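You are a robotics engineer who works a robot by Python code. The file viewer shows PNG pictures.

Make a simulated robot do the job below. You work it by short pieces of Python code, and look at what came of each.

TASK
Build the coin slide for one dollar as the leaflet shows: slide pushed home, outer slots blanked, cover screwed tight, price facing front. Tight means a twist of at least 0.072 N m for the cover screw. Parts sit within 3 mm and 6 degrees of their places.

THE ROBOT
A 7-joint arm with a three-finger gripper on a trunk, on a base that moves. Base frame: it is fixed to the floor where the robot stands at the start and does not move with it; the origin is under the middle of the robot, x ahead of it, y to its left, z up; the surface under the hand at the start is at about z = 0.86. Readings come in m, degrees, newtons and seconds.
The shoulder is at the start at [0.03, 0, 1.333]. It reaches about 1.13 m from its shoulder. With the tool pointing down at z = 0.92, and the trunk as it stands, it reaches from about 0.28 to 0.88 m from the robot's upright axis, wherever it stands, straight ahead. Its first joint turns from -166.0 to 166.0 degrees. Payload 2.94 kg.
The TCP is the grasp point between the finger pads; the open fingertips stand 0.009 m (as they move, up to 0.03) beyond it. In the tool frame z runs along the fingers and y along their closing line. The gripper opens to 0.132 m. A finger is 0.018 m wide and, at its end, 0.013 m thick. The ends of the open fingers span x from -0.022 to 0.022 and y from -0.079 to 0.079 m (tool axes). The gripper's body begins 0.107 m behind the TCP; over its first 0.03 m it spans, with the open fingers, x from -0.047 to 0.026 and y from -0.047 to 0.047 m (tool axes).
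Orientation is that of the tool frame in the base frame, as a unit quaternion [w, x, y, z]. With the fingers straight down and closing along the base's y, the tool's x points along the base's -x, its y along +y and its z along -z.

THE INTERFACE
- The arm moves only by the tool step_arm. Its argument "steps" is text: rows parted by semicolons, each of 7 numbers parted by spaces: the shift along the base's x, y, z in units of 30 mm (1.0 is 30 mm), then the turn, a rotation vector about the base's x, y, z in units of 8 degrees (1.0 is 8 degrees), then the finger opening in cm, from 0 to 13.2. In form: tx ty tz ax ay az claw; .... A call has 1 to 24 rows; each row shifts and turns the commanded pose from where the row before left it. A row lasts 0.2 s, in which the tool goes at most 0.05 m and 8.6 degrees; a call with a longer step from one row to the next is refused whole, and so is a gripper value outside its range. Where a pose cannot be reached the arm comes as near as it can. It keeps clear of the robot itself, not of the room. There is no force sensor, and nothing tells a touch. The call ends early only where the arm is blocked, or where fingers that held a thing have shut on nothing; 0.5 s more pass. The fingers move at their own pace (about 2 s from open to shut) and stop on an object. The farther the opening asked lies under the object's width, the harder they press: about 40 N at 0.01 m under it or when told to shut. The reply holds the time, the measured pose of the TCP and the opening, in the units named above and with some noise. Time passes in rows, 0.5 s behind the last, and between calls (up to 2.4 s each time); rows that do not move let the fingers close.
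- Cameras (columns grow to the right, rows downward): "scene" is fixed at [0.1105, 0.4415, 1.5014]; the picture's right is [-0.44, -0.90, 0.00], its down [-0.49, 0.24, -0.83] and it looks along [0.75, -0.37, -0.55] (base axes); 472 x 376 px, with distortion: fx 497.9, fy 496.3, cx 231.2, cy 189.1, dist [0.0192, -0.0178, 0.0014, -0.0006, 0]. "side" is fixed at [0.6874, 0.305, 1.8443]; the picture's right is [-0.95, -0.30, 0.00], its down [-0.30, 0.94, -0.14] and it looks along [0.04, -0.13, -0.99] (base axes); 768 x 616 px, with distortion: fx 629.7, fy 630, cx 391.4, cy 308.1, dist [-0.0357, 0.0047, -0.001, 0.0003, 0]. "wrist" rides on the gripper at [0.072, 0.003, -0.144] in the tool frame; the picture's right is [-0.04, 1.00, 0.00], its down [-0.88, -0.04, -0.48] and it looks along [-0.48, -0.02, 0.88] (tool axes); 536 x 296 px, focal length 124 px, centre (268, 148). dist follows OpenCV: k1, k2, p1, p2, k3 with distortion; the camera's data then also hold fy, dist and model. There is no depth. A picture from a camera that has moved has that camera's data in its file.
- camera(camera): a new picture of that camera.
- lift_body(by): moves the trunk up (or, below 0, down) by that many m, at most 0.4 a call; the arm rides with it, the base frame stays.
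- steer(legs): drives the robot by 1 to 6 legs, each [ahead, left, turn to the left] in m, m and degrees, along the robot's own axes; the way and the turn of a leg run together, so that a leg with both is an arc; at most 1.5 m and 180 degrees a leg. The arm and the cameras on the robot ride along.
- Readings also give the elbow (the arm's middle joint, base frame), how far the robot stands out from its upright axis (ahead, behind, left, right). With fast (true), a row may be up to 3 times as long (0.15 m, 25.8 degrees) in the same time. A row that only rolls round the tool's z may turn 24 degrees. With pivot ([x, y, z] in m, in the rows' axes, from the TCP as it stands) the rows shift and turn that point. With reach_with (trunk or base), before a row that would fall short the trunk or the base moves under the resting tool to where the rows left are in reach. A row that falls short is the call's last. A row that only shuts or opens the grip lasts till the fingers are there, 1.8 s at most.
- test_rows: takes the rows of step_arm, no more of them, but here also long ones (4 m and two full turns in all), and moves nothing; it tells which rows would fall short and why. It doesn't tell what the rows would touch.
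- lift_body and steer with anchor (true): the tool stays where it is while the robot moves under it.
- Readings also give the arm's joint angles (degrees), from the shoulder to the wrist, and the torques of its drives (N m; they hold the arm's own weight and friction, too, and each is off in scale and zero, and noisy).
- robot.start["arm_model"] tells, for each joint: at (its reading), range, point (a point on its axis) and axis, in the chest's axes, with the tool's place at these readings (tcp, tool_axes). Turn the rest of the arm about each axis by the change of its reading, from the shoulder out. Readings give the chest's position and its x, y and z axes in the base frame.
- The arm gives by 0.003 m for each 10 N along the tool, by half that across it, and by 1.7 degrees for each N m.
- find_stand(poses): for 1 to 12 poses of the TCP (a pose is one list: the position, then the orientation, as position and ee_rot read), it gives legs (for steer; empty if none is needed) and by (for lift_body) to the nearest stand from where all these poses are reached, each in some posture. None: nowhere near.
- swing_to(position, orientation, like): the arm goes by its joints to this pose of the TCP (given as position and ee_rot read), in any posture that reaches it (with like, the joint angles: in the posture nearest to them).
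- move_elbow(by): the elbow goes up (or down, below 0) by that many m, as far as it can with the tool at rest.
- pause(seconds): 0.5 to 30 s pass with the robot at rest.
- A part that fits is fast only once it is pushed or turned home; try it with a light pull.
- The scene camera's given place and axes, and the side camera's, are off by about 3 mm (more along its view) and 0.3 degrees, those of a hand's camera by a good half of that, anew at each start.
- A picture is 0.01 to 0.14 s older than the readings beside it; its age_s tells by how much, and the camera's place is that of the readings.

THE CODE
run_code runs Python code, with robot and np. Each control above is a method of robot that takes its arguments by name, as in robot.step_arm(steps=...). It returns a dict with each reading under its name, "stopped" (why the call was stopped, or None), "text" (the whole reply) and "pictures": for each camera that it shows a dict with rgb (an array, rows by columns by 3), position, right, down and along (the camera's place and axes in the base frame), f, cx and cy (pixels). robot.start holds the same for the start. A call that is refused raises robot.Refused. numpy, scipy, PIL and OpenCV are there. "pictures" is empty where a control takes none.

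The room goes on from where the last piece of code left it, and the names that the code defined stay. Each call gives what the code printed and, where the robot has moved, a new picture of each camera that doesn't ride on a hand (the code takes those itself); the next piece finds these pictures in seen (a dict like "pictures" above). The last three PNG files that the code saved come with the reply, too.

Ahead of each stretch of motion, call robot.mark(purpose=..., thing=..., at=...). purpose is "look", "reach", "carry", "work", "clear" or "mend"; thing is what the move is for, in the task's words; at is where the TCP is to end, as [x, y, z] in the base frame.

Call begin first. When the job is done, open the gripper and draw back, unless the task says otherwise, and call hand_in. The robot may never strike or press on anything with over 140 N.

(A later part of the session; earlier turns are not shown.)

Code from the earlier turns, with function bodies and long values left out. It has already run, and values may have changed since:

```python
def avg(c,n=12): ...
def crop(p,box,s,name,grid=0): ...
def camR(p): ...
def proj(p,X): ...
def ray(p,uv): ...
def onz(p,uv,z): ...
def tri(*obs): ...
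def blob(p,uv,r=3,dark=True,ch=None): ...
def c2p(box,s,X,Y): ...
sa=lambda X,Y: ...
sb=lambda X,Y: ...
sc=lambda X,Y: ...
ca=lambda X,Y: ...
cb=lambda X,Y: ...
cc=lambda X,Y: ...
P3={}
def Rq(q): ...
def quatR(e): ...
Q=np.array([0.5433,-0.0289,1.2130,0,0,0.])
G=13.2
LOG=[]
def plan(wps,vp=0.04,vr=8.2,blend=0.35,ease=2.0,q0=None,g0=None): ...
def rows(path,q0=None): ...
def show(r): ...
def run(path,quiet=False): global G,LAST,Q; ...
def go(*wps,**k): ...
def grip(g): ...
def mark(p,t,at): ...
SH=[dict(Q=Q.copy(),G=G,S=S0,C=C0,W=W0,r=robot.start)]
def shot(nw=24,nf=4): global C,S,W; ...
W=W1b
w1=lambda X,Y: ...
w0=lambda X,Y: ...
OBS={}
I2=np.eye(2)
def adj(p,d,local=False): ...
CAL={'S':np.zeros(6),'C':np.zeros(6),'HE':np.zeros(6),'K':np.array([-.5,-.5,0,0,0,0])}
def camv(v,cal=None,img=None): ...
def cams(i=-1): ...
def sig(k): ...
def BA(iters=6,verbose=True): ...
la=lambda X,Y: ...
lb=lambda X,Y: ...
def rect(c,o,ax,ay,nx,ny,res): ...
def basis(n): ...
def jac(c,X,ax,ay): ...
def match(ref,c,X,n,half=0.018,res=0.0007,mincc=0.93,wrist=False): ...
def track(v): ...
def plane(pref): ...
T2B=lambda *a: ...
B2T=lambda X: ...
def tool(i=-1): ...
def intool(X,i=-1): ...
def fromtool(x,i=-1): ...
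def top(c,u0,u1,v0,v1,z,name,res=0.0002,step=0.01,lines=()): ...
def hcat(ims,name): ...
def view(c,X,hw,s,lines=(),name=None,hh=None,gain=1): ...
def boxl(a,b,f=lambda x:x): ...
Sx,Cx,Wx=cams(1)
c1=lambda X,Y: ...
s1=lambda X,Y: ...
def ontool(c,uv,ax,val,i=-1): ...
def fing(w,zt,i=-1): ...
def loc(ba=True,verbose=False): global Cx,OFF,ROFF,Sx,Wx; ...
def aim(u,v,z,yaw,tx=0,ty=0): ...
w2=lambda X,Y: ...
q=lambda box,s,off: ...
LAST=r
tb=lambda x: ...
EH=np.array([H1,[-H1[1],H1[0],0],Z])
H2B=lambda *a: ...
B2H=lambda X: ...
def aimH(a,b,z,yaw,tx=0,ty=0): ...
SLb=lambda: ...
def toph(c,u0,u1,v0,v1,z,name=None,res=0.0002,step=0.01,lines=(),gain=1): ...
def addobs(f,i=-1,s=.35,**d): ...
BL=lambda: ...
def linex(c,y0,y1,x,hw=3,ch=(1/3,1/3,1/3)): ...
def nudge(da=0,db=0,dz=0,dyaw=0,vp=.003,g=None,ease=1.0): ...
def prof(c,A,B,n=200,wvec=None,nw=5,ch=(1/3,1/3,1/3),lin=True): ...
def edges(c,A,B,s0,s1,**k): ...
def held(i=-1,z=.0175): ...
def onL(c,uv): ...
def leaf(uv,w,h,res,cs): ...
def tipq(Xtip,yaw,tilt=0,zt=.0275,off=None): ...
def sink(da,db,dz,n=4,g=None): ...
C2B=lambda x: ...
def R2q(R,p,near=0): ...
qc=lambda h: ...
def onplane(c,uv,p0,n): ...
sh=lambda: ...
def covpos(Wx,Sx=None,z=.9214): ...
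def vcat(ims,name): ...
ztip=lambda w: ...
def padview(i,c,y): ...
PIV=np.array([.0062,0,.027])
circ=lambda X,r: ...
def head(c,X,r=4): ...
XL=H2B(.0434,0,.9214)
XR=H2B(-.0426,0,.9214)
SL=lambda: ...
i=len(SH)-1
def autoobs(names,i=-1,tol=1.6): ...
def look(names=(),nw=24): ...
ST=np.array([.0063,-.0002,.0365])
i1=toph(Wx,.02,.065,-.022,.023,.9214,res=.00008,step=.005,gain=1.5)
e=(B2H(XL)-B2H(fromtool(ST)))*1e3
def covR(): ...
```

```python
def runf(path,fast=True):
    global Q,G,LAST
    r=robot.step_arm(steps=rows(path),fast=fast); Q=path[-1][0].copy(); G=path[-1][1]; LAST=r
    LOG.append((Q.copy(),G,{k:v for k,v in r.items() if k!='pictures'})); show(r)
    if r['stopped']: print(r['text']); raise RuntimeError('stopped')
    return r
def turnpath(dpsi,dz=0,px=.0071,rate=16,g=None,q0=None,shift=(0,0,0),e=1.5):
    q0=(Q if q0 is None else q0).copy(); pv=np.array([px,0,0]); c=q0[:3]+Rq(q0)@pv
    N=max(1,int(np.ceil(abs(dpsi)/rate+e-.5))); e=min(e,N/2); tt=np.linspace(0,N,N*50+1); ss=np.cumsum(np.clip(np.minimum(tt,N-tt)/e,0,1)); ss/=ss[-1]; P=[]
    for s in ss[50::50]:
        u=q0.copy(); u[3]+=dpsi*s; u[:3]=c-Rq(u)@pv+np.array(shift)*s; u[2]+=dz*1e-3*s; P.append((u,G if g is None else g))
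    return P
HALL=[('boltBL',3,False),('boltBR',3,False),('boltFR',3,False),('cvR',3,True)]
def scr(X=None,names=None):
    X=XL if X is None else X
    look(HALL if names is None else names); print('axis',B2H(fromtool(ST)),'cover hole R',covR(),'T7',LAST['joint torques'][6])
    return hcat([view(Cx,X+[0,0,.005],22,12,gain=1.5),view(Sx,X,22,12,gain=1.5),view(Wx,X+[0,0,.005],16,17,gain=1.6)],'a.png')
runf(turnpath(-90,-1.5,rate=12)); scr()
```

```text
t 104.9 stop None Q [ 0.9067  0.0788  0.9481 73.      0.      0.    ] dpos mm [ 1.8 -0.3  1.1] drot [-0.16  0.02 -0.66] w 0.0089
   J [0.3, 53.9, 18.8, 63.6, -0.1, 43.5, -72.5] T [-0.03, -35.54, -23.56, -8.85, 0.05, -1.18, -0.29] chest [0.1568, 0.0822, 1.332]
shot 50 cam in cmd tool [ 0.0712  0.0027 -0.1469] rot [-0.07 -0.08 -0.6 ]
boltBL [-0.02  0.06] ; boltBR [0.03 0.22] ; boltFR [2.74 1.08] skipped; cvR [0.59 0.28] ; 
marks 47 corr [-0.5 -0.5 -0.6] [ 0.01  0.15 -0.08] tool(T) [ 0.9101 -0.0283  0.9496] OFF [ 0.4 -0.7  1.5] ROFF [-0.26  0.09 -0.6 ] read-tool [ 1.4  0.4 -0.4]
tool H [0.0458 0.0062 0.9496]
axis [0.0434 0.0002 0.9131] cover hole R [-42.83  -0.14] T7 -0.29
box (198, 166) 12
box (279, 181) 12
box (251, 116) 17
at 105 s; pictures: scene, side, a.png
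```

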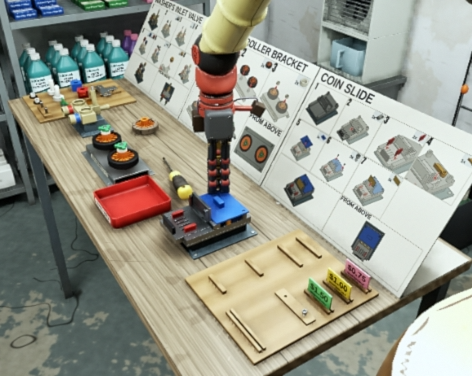

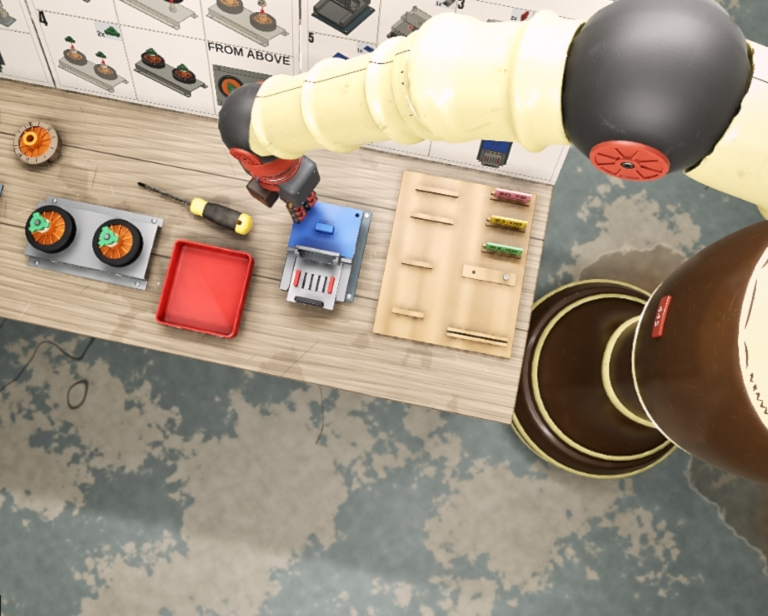

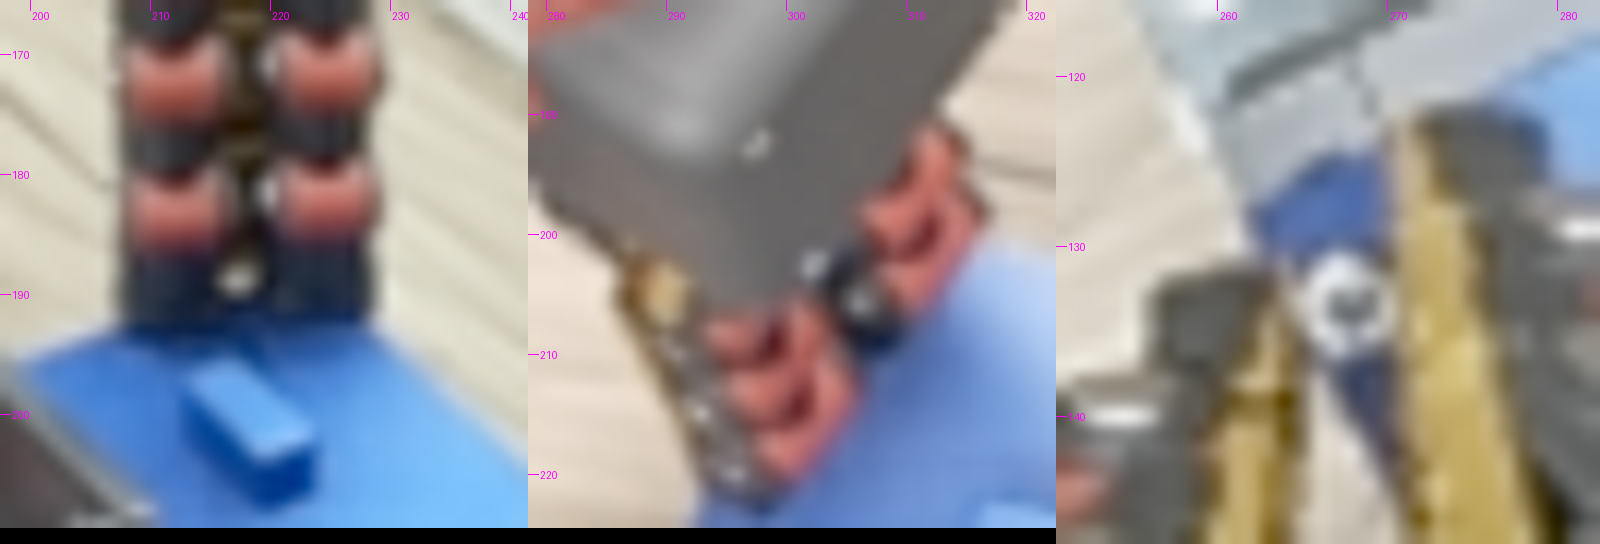

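```python
runf(turnpath(-118,-.3,rate=18,shift=(-.0003,0,0))); i1=scr()
if LAST['joint torques'][6]<-.1:
    runf(turnpath(-118,-.3,rate=18)); i2=scr(); vcat([i1,i2],'a.png')
```

```text
t 107.1 stop None Q [  0.9093   0.067    0.9478 -45.       0.       0.    ] dpos mm [2.  0.9 1.4] drot [-0.23  0.34 -0.54] w 0.0089
   J [1.2, 55.3, 16.5, 64.2, -0.1, 43.9, 44.4] T [0.1, -35.61, -23.77, -8.86, -0.23, -1.35, -0.19] chest [0.157, 0.0822, 1.332]
shot 51 cam in cmd tool [ 0.0715  0.0058 -0.1478] rot [-0.22  0.21 -0.52]
boltBL [2.52 1.99] skipped; boltBR [-2.78  0.74] skipped; boltFR [6.77 2.06] skipped; cvR [ 0.16 -0.12] ; 
marks 19 corr [-0.  -0.5 -1.5] [ 0.03 -0.01  0.01] tool(T) [ 0.912  -0.0392  0.9494] OFF [1.  0.5 1.6] ROFF [-0.06  0.37 -0.44] read-tool [ 1.   0.4 -0.2]
tool H [ 0.0479 -0.0046  0.9494]
axis [0.0435 0.0002 0.9129] cover hole R [-42.81  -0.12] T7 -0.19
box (198, 166) 12
box (279, 181) 12
box (251, 116) 17
t 109.0 stop None Q [   0.8975    0.0699    0.9475 -163.        0.        0.    ] dpos mm [ 1.9 -0.2  0.2] drot [ 0.1   0.13 -0.2 ] w 0.0089
   J [1.1, 53.0, 18.6, 66.0, 0.1, 42.2, 162.1] T [1.75, -36.48, -23.29, -7.84, -0.23, -0.34, -0.15] chest [0.1572, 0.0822, 1.3322]
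shot 52 cam in cmd tool [ 0.074   0.0036 -0.1458] rot [ 0.02  0.25 -0.22]
boltBL [0.41 0.01] ; boltBR [0.9  0.16] skipped; boltFR [-0.91 -7.48] skipped; cvR [-0.53 -4.52] skipped; 
marks 26 corr [ 0.1 -0.5  0. ] [-0.03  0.03  0.05] tool(T) [ 0.9015 -0.0357  0.949 ] OFF [ 2.  -0.2  1.5] ROFF [ 0.08  0.09 -0.11] read-tool [-0.1 -0.  -1.3]
tool H [ 0.0374 -0.0012  0.949 ]
axis [0.0434 0.0002 0.9125] cover hole R [-42.81  -0.11] T7 -0.15
box (198, 166) 12
box (279, 181) 12
box (251, 117) 17
at 109 s; pictures: scene, side, a.png
```

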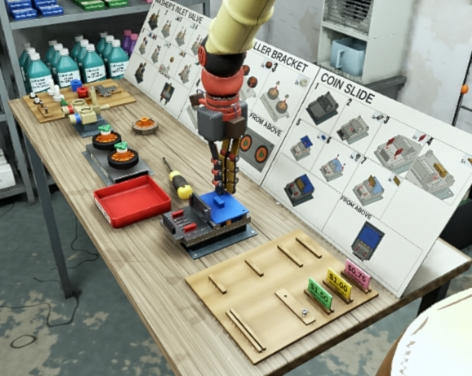

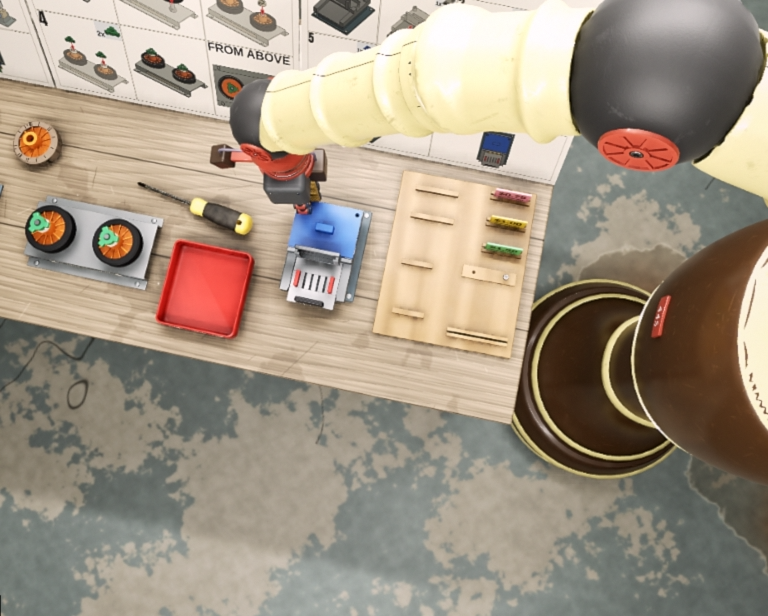

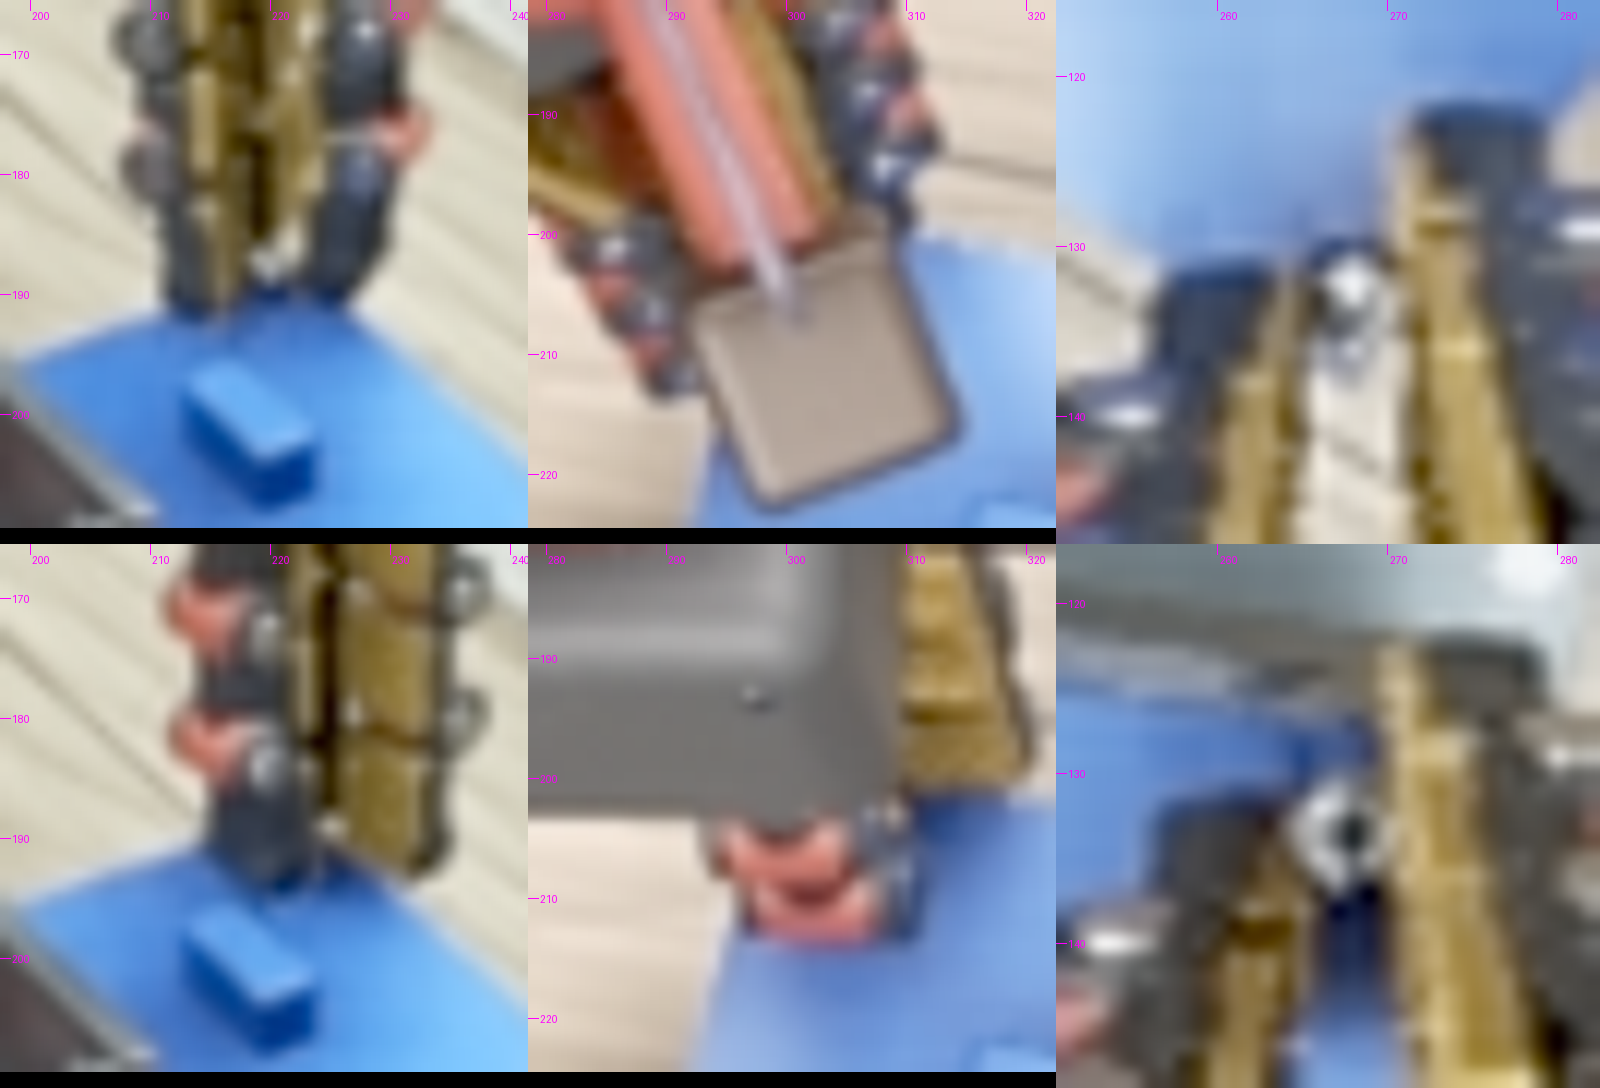

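```python
nudge(-.3,-.5,4.5,vp=.003); scr()
```

```text
t 109.8 stop None Q [   0.8973    0.0694    0.952  -163.        0.        0.    ] dpos mm [ 2.   0.3 -4.3] drot [ 0.1   0.13 -0.09] w 0.0089
   J [1.1, 52.5, 18.8, 66.4, 0.2, 42.0, 162.0] T [0.99, -40.27, -25.43, -8.17, -0.4, 1.07, -0.18] chest [0.1608, 0.0819, 1.3321]
shot 53 cam in cmd tool [ 0.0744  0.0031 -0.1413] rot [ 0.03  0.23 -0.15]
boltBL [ 0.36 -0.02] ; boltBR [0.83 0.18] ; boltFR [-2.16 -7.51] skipped; cvR [-0.52 -4.5 ] skipped; 
marks 26 corr [ 0.1 -0.6  0.1] [-0.02  0.01 -0.01] tool(T) [ 0.9015 -0.0356  0.949 ] OFF [ 2.2  0.4 -3. ] ROFF [ 0.11  0.05 -0.09] read-tool [-0.2 -0.1 -1.3]
tool H [ 0.0373 -0.0012  0.949 ]
axis [0.0434 0.0003 0.9125] cover hole R [-42.81  -0.1 ] T7 -0.18
box (198, 166) 12
box (279, 181) 12
box (251, 117) 17
at 110 s; pictures: scene, side, a.png
```

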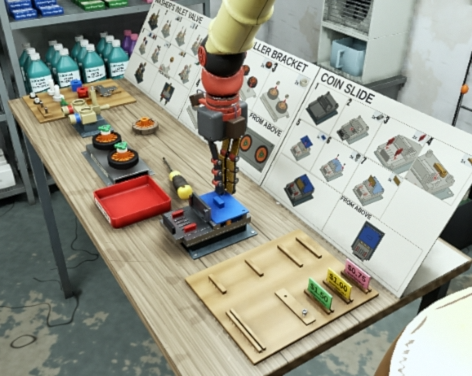

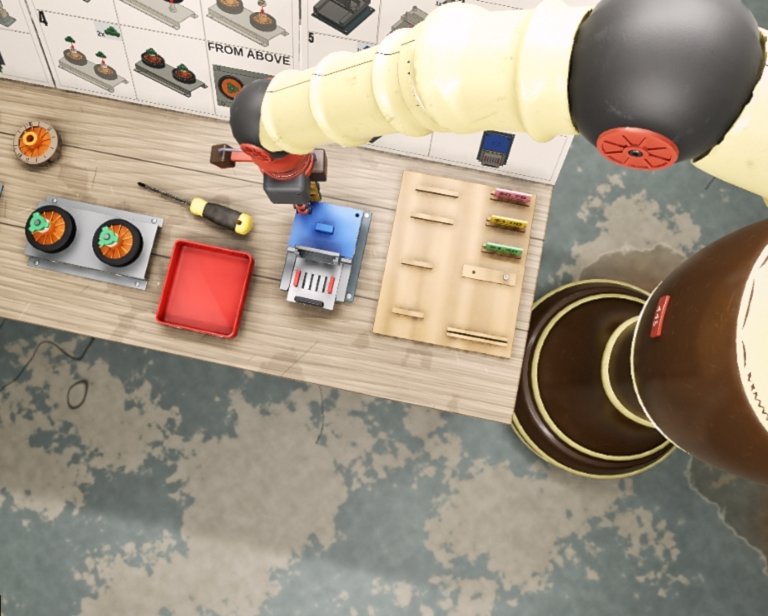

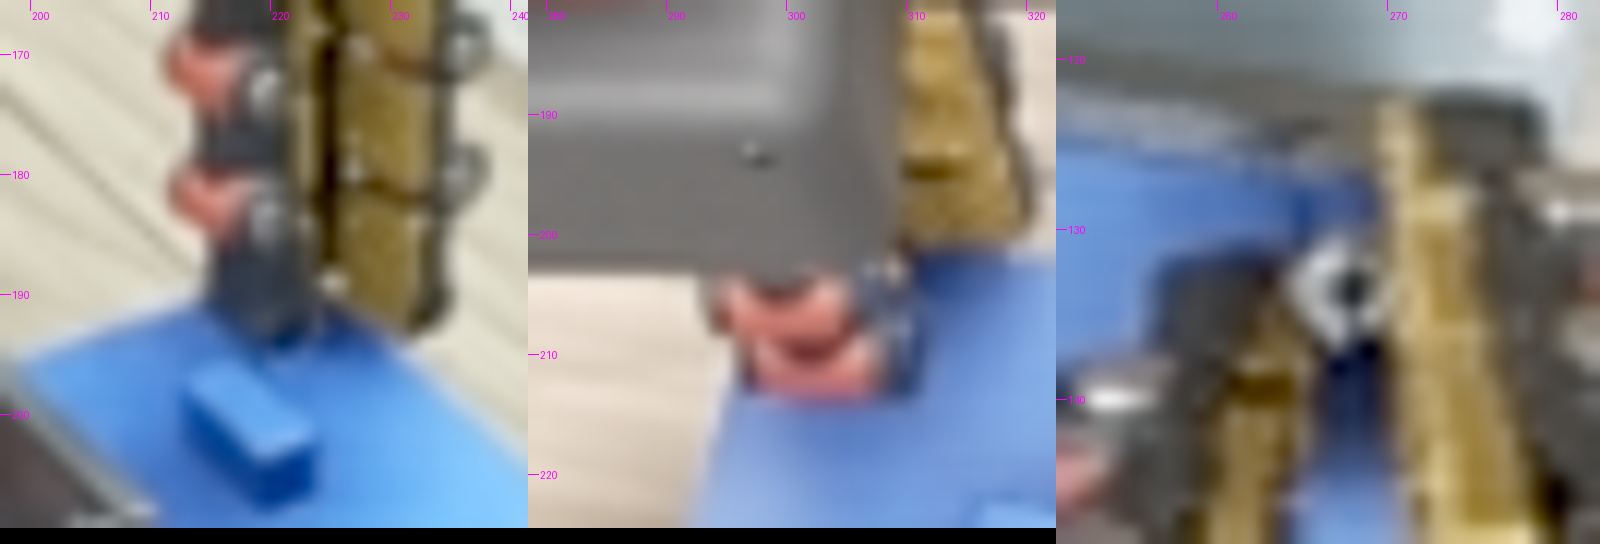

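```python
QL=Q.copy()
up=Q.copy(); up[2]+=.028
mark('clear','cover screw',up); run([(Q.copy(),1.7),(Q.copy(),1.7)])
OFF=np.array([.0012,-.0006,-.0003]); Xs=P3['scr2'].copy(); Xs[2]=.8767
mark('reach','cover screw',tipq(Xs,130,0,PIV))
P=plan([(up,None,.014),(tipq(Xs+[0,0,.06],128,0,PIV),None),(tipq(Xs+[0,0,.008],130,0,PIV),None,.02)],blend=.45,vr=19,ease=1.5); print(len(P))
runf(P); look(); print((fromtool(PIV)-Xs)*1e3)
hcat([view(Cx,XL,12,22,gain=1.),view(Sx,XL,12,22),view(Wx,Xs,16,17,[circ(P3['scr2']-[0,0,.0005],.0047)],gain=1.3)],'a.png')
crop(W,(170,50,370,190),7,'b.png',10)
```

```text
t 111.1 stop None Q [   0.8973    0.0694    0.952  -163.        0.        0.    ] dpos mm [ 3.2 -0.4 -1.7] drot [-0.03  0.23 -0.09] w 0.0164
   J [1.1, 52.6, 18.7, 66.3, 0.0, 42.4, 162.1] T [0.16, -37.75, -23.97, -8.13, 0.0, -0.37, -0.22] chest [0.1591, 0.082, 1.3322]
21
t 115.6 stop None Q [  0.5679   0.0811   0.912  130.       0.       0.    ] dpos mm [ 1.  -0.2  0.9] drot [ 0.04  0.36 -0.16] w 0.0164
   J [0.2, 22.2, 44.3, 108.1, 1.0, 5.3, -131.0] T [0.07, -22.85, -16.94, -0.83, 0.16, -0.32, -0.19] chest [0.1554, 0.0818, 1.331]
shot 54 cam in cmd tool [ 0.0728  0.0024 -0.1462] rot [ 0.12  0.43 -0.15]

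marks 13 corr [ 0.2 -0.2 -0.5] [-0.04 -0.05  0.01] tool(T) [0.5741 0.0137 0.9134] OFF [ 0.7 -0.5  1.4] ROFF [-0.06  0.22 -0.06] read-tool [ 0.3  0.3 -0.5]
tool H [-0.2906  0.0441  0.9134]
[-0.641   0.0446  9.6589]
box (208, 178) 22
box (289, 191) 22
box (251, 113) 17
at 116 s; pictures: scene, side, a.png, b.png
```

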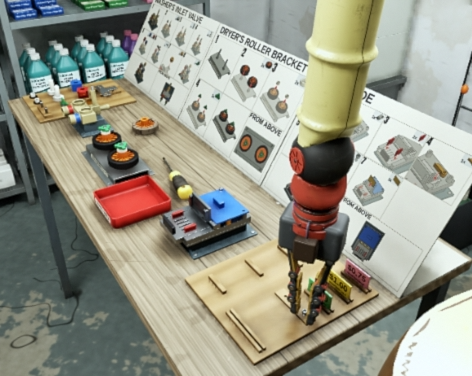

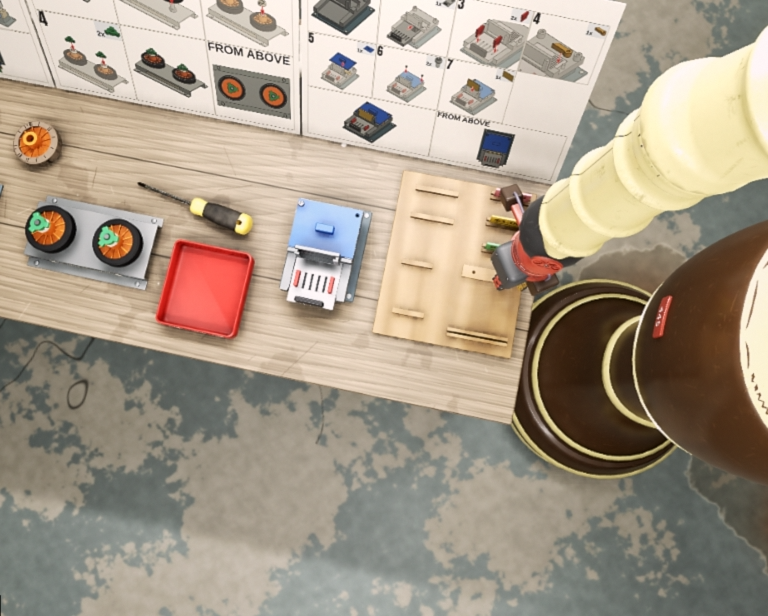

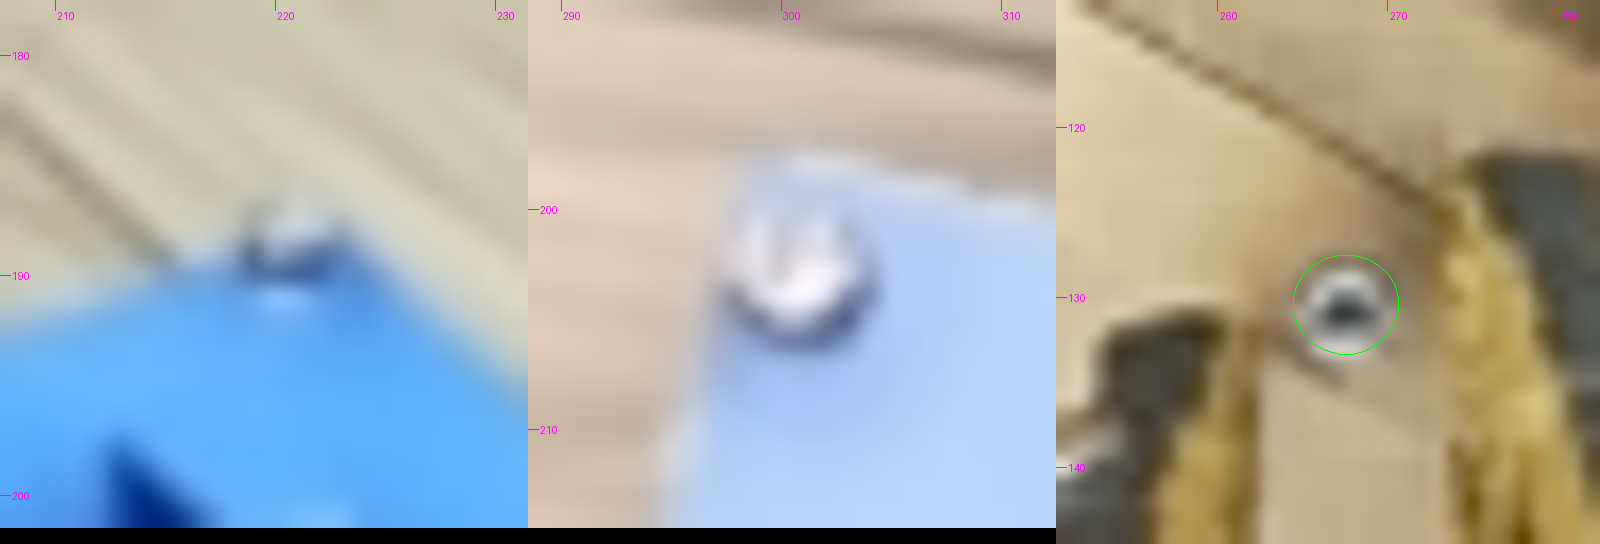

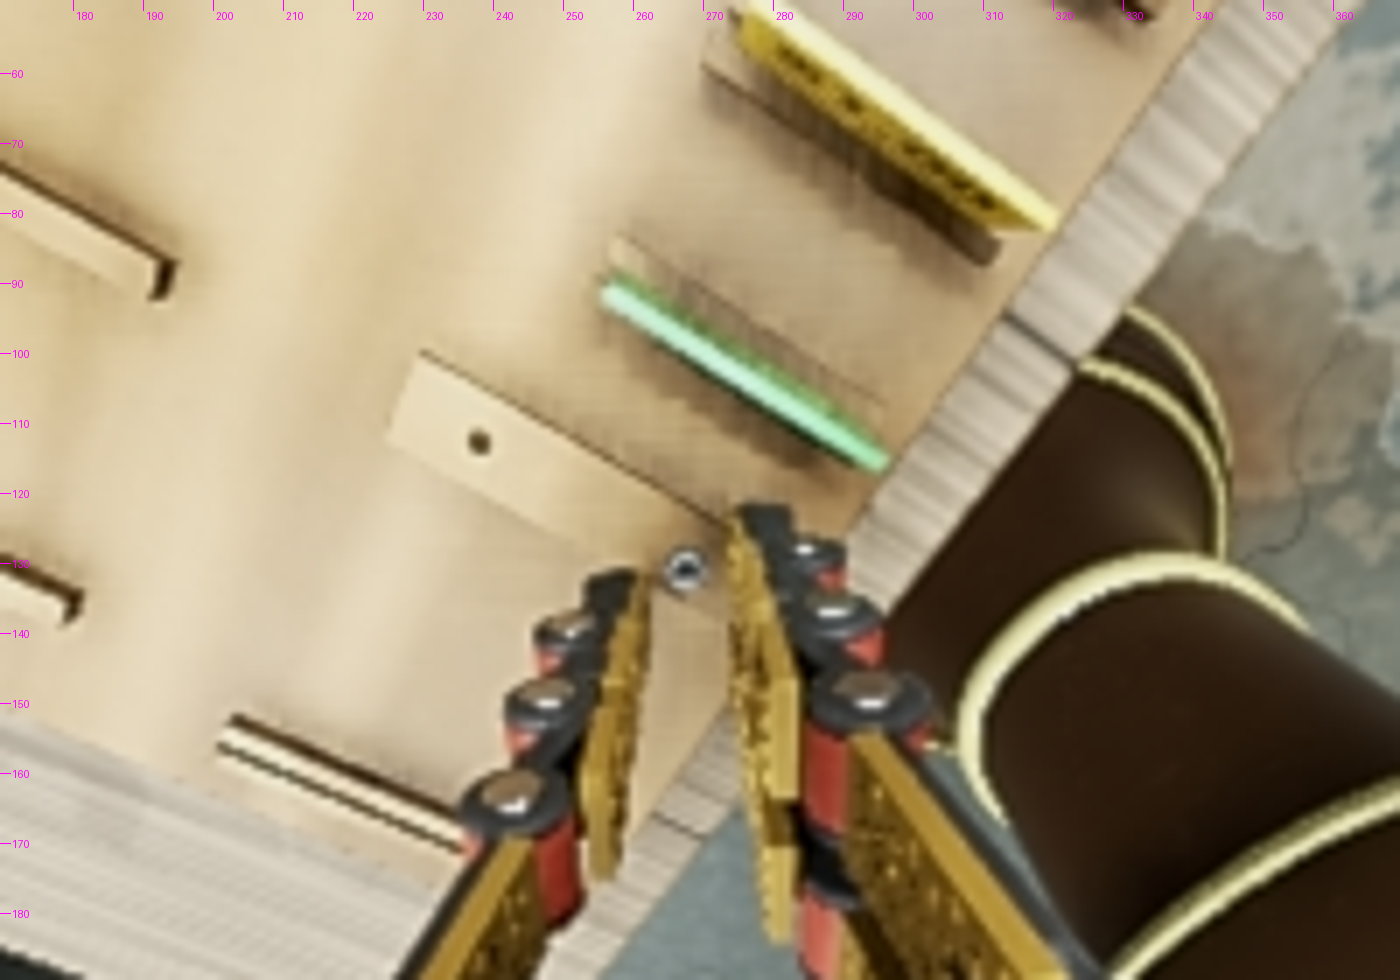

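```python
t=Q.copy(); t[:3]+=Xs-fromtool(PIV)-Rq(Q)[:,0]*.0002
go((t,None),vp=.005,ease=1); look(); uv=blob(Wx,proj(Wx,P3['scr2']),2); hx=intool(onz(Wx,uv,.8800)); print(uv,hx,intool(P3['scr2']))
i1=view(Wx,Xs,16,17,gain=1.3); i1.save('a.png')
if .0046<hx[0]<.0068 and abs(hx[1])<.0012:
    grip(0); look(); i2=view(Wx,Xs,16,17,gain=1.3); hcat([i1,i2],'a.png'); print(intool(P3['scr2']))
    assert .0075<LAST['gripper_width']<.011
    up=Q.copy(); up[2]+=.034
    OFF=np.array([.0016,-.001,-.0002]); ST=np.array([hx[0]+.0004,-.0002,tool()[0][2]-.8670])
    mark('carry','cover screw',tipq(XR,163,0,ST))
    go((up,None,.01),(tipq(XR+[-.15,.005,.03],140,0,ST),None),(tipq(XR+[0,0,.026],163,0,ST),None),(tipq(XR+[0,0,.004],163,0,ST),None,.01),blend=.45)
    look([('boltBL',3,False),('boltBR',3,False)]); print(ST,B2H(fromtool(ST)))
    hcat([view(Cx,XR+[0,0,.01],16,17,gain=1.3),view(Wx,XR+[0,0,.01],16,17,gain=1.3),view(Wx,XR+[0,0,.01],16,17,SL()+[circ(P3['cvR'],.003)],gain=1.3)],'b.png')
    crop(W,(170,50,370,190),7,'c.png',10)
```

```text
t 116.6 stop None Q [  0.5685   0.0812   0.9023 130.       0.       0.    ] dpos mm [-0.2 -0.   0.4] drot [ 0.04  0.36 -0.16] w 0.0164
   J [0.2, 23.6, 44.9, 107.2, 1.1, 4.5, -131.0] T [-0.36, -22.79, -16.89, -1.04, 0.18, -0.31, -0.22] chest [0.1554, 0.0818, 1.331]
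shot 55 cam in cmd tool [ 0.072   0.0025 -0.1443] rot [ 0.02  0.37 -0.08]

marks 12 corr [ 0.2 -0.4  0.3] [ 0.04  0.01 -0.1 ] tool(T) [0.5742 0.0142 0.9026] OFF [ 0.1 -0.1  0.3] ROFF [-0.08  0.21 -0.11] read-tool [-0.3  0.1  0.1]
tool H [-0.2906  0.0447  0.9026]
[270.7609 131.5159] [0.0083 0.0042 0.0226] [ 0.007  -0.0001  0.0208]
box (251, 115) 17
at 117 s; pictures: scene, side, a.png
```

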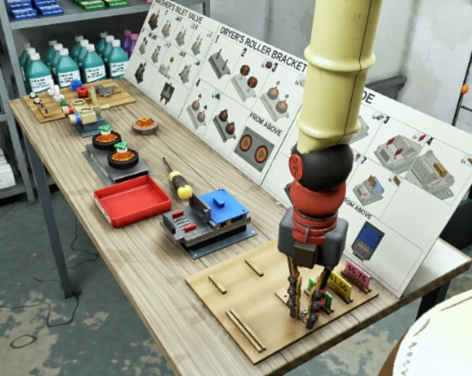

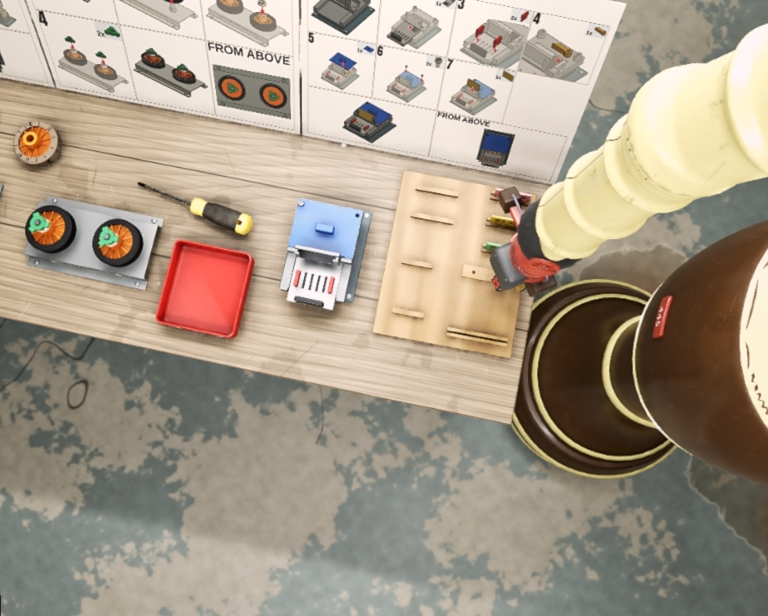

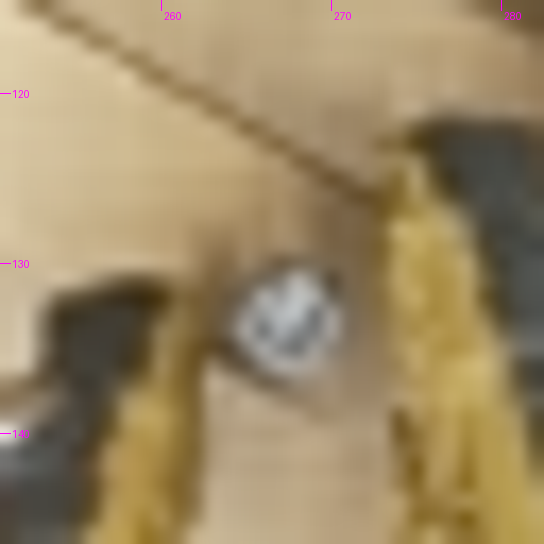

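```python
t=Q.copy(); t[2]+=.0011; t[:3]+=Rq(Q)[:,0]*.0004
run([(t,1.7),(t,0),(t,0),(t,0)]); look(); i2=view(Wx,Xs,16,17,gain=1.3); hcat([i1,i2],'a.png'); print(intool(P3['scr2']))
assert .0075<LAST['gripper_width']<.011
up=Q.copy(); up[2]+=.034
ST=np.array([.006,-.0002,tool()[0][2]-.8670]); OFF=np.array([.0016,-.001,-.0002])
mark('carry','cover screw',tipq(XR,163,0,ST))
go((up,None,.01),(tipq(XR+[-.15,.005,.03],140,0,ST),None),(tipq(XR+[0,0,.026],163,0,ST),None),(tipq(XR+[0,0,.004],163,0,ST),None,.01),blend=.45)
look([('boltBL',3,False),('boltBR',3,False)]); print(ST,B2H(fromtool(ST)))
hcat([view(Cx,XR+[0,0,.01],16,17,gain=1.3),view(Wx,XR+[0,0,.01],16,17,gain=1.3),view(Wx,XR+[0,0,.01],16,17,SL()+[circ(P3['cvR'],.003)],gain=1.3)],'b.png')
crop(W,(170,50,370,190),7,'c.png',10)
```

```text
t 118.3 stop None Q [  0.5687   0.0809   0.9034 130.       0.       0.    ] dpos mm [ 1.3  0.2 -0.9] drot [-0.06  0.41 -0.16] w 0.0089
   J [0.2, 23.4, 44.7, 107.2, 0.4, 4.7, -130.4] T [-0.31, -22.55, -16.97, -1.0, 0.05, -0.26, -0.2] chest [0.1553, 0.0818, 1.331]
shot 56 cam in cmd tool [ 0.0712  0.0022 -0.1443] rot [ 0.03  0.34 -0.22]

marks 12 corr [ 0.3 -0.3  0.1] [ 0.03 -0.02 -0.07] tool(T) [0.5746 0.0148 0.9034] OFF [0.2 0.8 0. ] ROFF [-0.07  0.17 -0.21] read-tool [ 1.1 -0.6 -0.9]
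tool H [-0.2902  0.0452  0.9034]
box (252, 115) 17
[0.0072 0.0005 0.0216]
t 121.6 stop None Q [  0.8125   0.0652   0.962  163.       0.       0.    ] dpos mm [ 0.7  0.1 -0.2] drot [-0.19  0.26 -0.25] w 0.0089
   J [1.4, 39.2, 28.0, 79.0, -0.4, 33.7, -163.8] T [-0.02, -33.37, -23.29, -6.83, 0.12, -0.38, -0.23] chest [0.1575, 0.082, 1.332]
shot 57 cam in cmd tool [ 0.0725  0.0015 -0.1443] rot [-0.19  0.28 -0.25]
boltBL [0.   0.11] ; boltBR [0.11 0.08] ; 
marks 27 corr [-0.  -0.3  0.5] [-0.04  0.06 -0.03] tool(T) [ 0.8152 -0.0295  0.9624] OFF [0.6 0.6 0.4] ROFF [-0.26  0.13 -0.21] read-tool [ 0.1 -0.5 -0.6]
tool H [-0.049   0.0039  0.9624]
[ 0.006  -0.0002  0.0364] [-0.0435  0.0015  0.926 ]
box (227, 190) 17
box (252, 114) 17
box (252, 114) 17
at 122 s; pictures: scene, side, a.png, b.png, c.png
```

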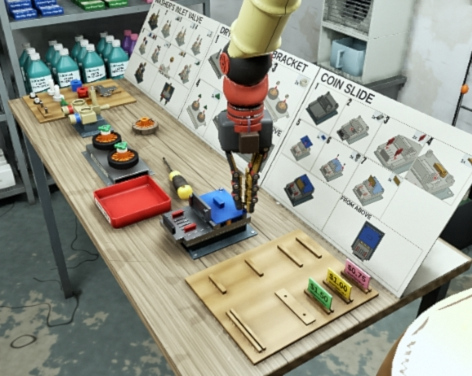

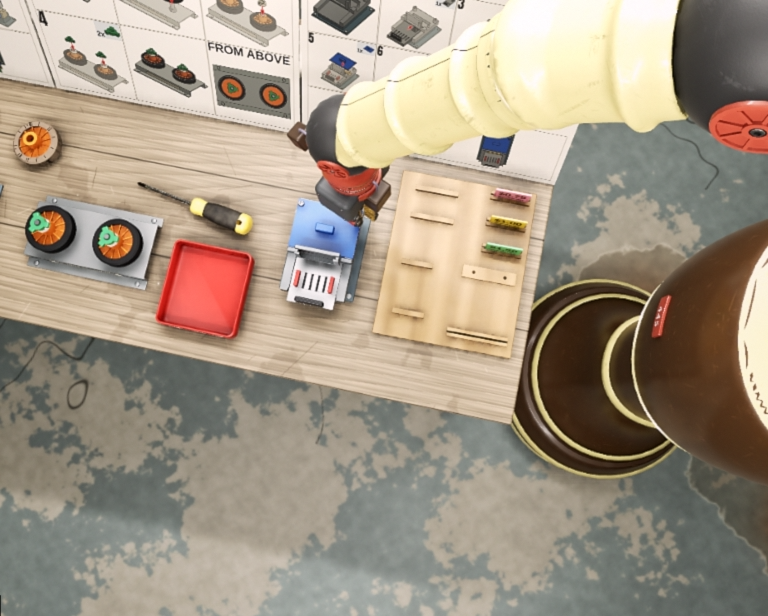

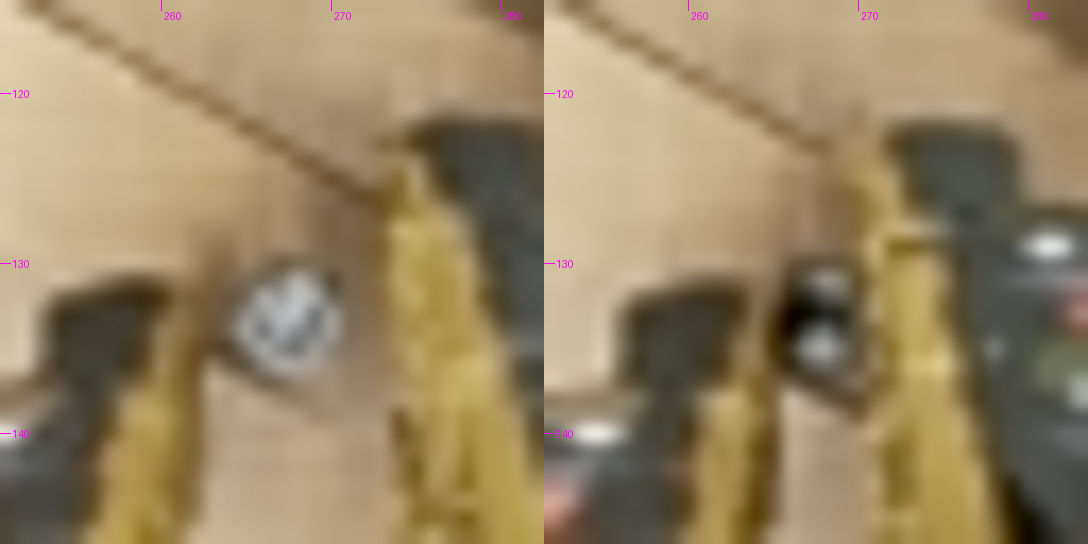

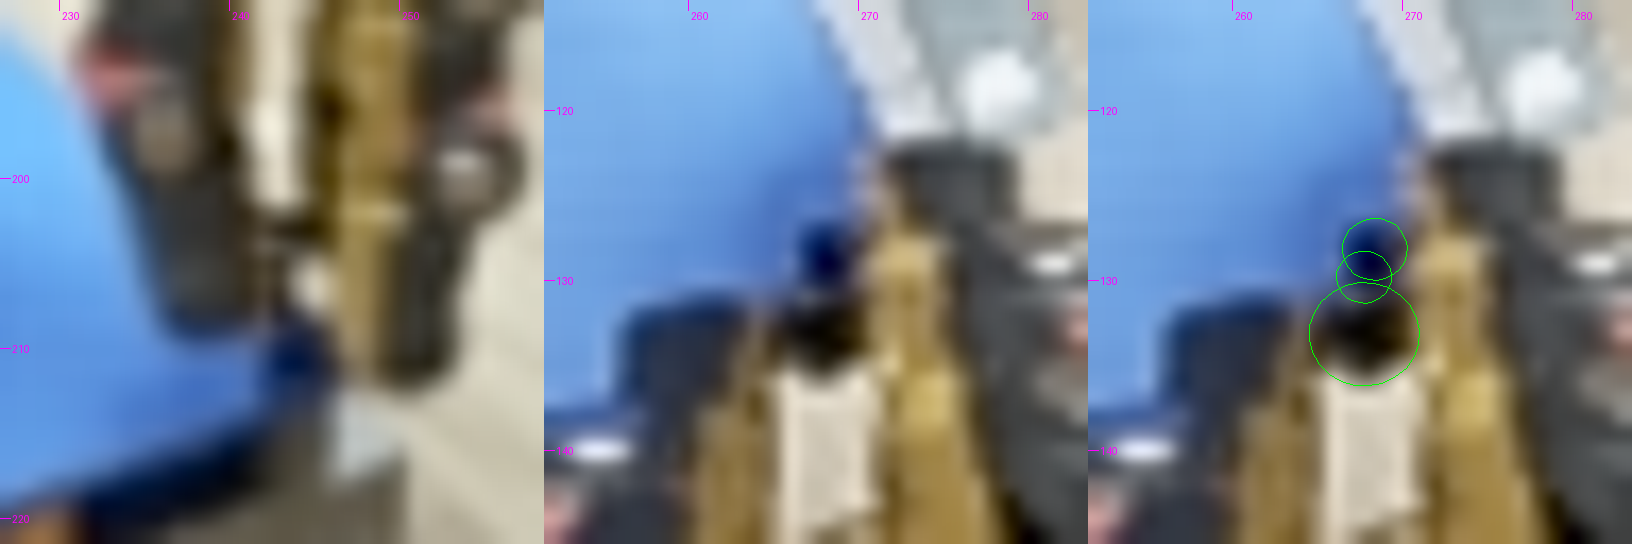

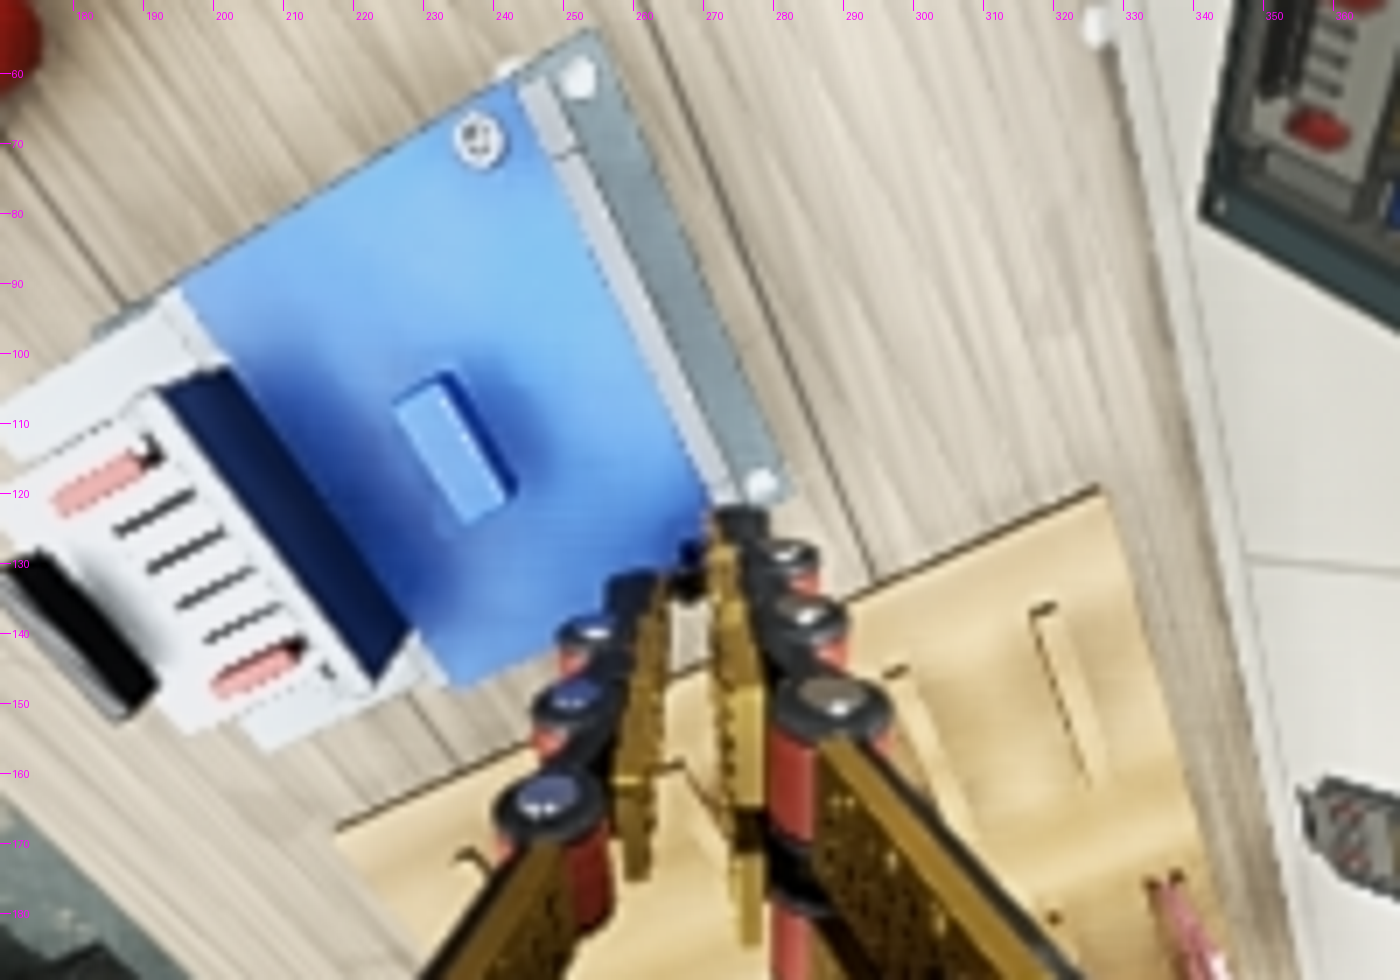

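```python
ST=np.array([.0063,-.0002,.0364])
e=(B2H(XR)-B2H(fromtool(ST)))*1e3; nudge(e[0],e[1]+.1,e[2]+1.2,vp=.002)
BB=[('boltBL',3,False),('boltBR',3,False)]
look(BB); e=(B2H(XR)-B2H(fromtool(ST)))*1e3; print('err',e)
if np.hypot(e[0],e[1])<.6:
    mark('work','cover screw',Q[:3]-[0,0,.009])
    sink(e[0]*.7,e[1]*.7,e[2]-6,n=4); look(BB); print(B2H(fromtool(ST)))
hcat([view(Cx,XR+[0,0,.01],16,17,gain=1.3),view(Wx,XR+[0,0,.01],16,17,gain=1.3),view(Wx,XR+[0,0,.01],16,17,SL()+[circ(P3['cvR'],.003)],gain=1.3)],'b.png')
```

```text
t 122.8 stop None Q [  0.8133   0.0639   0.9586 163.       0.       0.    ] dpos mm [ 0.9 -0.4  0.1] drot [-0.31  0.28 -0.25] w 0.0089
   J [1.6, 41.1, 24.8, 81.1, -0.3, 33.0, -164.0] T [-0.47, -32.96, -22.69, -7.2, 0.12, -0.35, -0.2] chest [0.1574, 0.082, 1.332]
shot 58 cam in cmd tool [ 0.0726  0.0033 -0.1453] rot [-0.26  0.39 -0.28]
boltBL [0.08 0.11] ; boltBR [0.15 0.15] ; 
marks 29 corr [-0.2  0.4 -0.1] [ 0.06 -0.01 -0.01] tool(T) [ 0.815  -0.0317  0.9595] OFF [-0.1 -0.3  0.9] ROFF [-0.23  0.17 -0.21] read-tool [ 1.  -0.1 -0.8]
tool H [-0.0492  0.0017  0.9595]
err [ 0.8376  0.6985 -1.7362]
box (227, 190) 17
box (251, 115) 17
box (251, 115) 17
at 123 s; pictures: scene, side, b.png
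```

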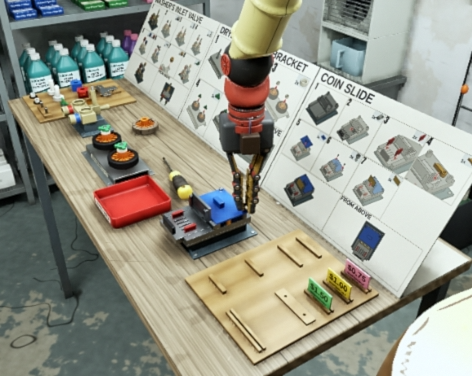

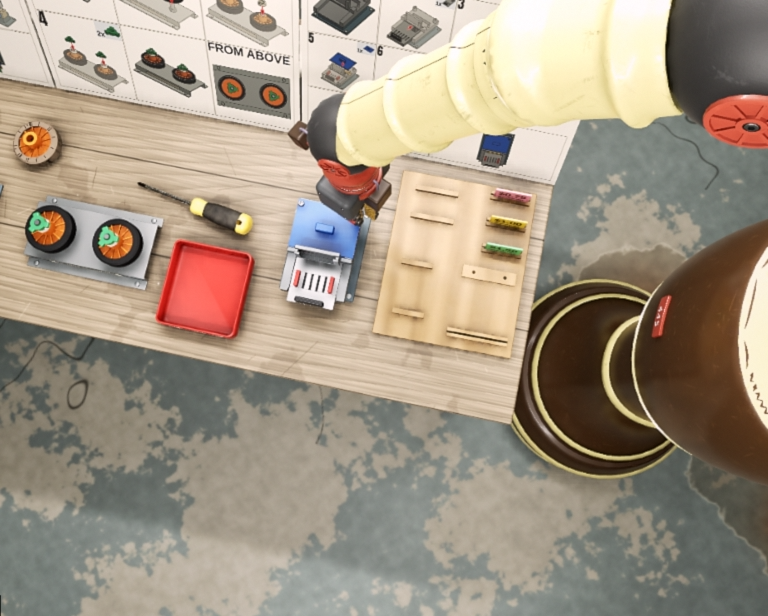

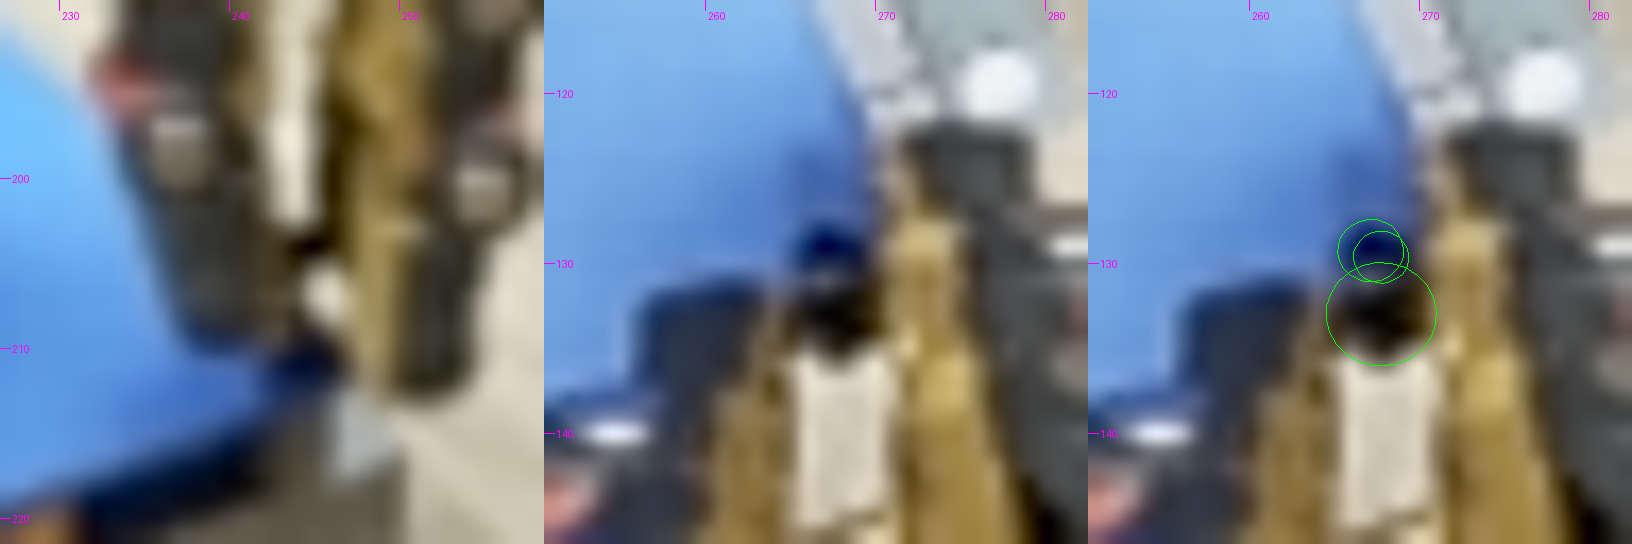

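```python
nudge(e[0]*.75,e[1]*.75,-.7,vp=.002)
look(BB); e=(B2H(XR)-B2H(fromtool(ST)))*1e3; print('err',e)
if np.hypot(e[0],e[1])<.65:
    mark('work','cover screw',Q[:3]-[0,0,.009])
    sink(e[0]*.6,e[1]*.6,e[2]-6,n=4); look(BB); print(B2H(fromtool(ST)))
hcat([view(Cx,XR+[0,0,.01],16,17,gain=1.3),view(Wx,XR+[0,0,.01],16,17,gain=1.3),view(Wx,XR+[0,0,.01],16,17,SL()+[circ(P3['cvR'],.003)],gain=1.3)],'b.png')
```

```text
t 123.4 stop None Q [  0.8138   0.0645   0.9579 163.       0.       0.    ] dpos mm [ 1.  -0.8  0.4] drot [-0.31  0.28 -0.25] w 0.0089
   J [1.5, 41.3, 24.7, 80.8, -0.4, 33.1, -163.8] T [-0.35, -33.65, -22.36, -6.52, 0.13, -0.35, -0.23] chest [0.1576, 0.082, 1.332]
shot 59 cam in cmd tool [ 0.0724  0.002  -0.1441] rot [-0.25  0.26 -0.36]
boltBL [0.08 0.08] ; boltBR [-0.17  0.01] ; 
marks 26 corr [ 0.5 -0.5  0.8] [0.01 0.1  0.06] tool(T) [ 0.8166 -0.031   0.9585] OFF [ 0.9 -0.1  0.6] ROFF [-0.27  0.15 -0.22] read-tool [ 0.1 -0.7 -0.2]
tool H [-0.0476  0.0024  0.9585]
err [-0.7694  0.0885 -0.6518]
box (227, 190) 17
box (251, 116) 17
box (251, 116) 17
at 123 s; pictures: scene, side, b.png
```

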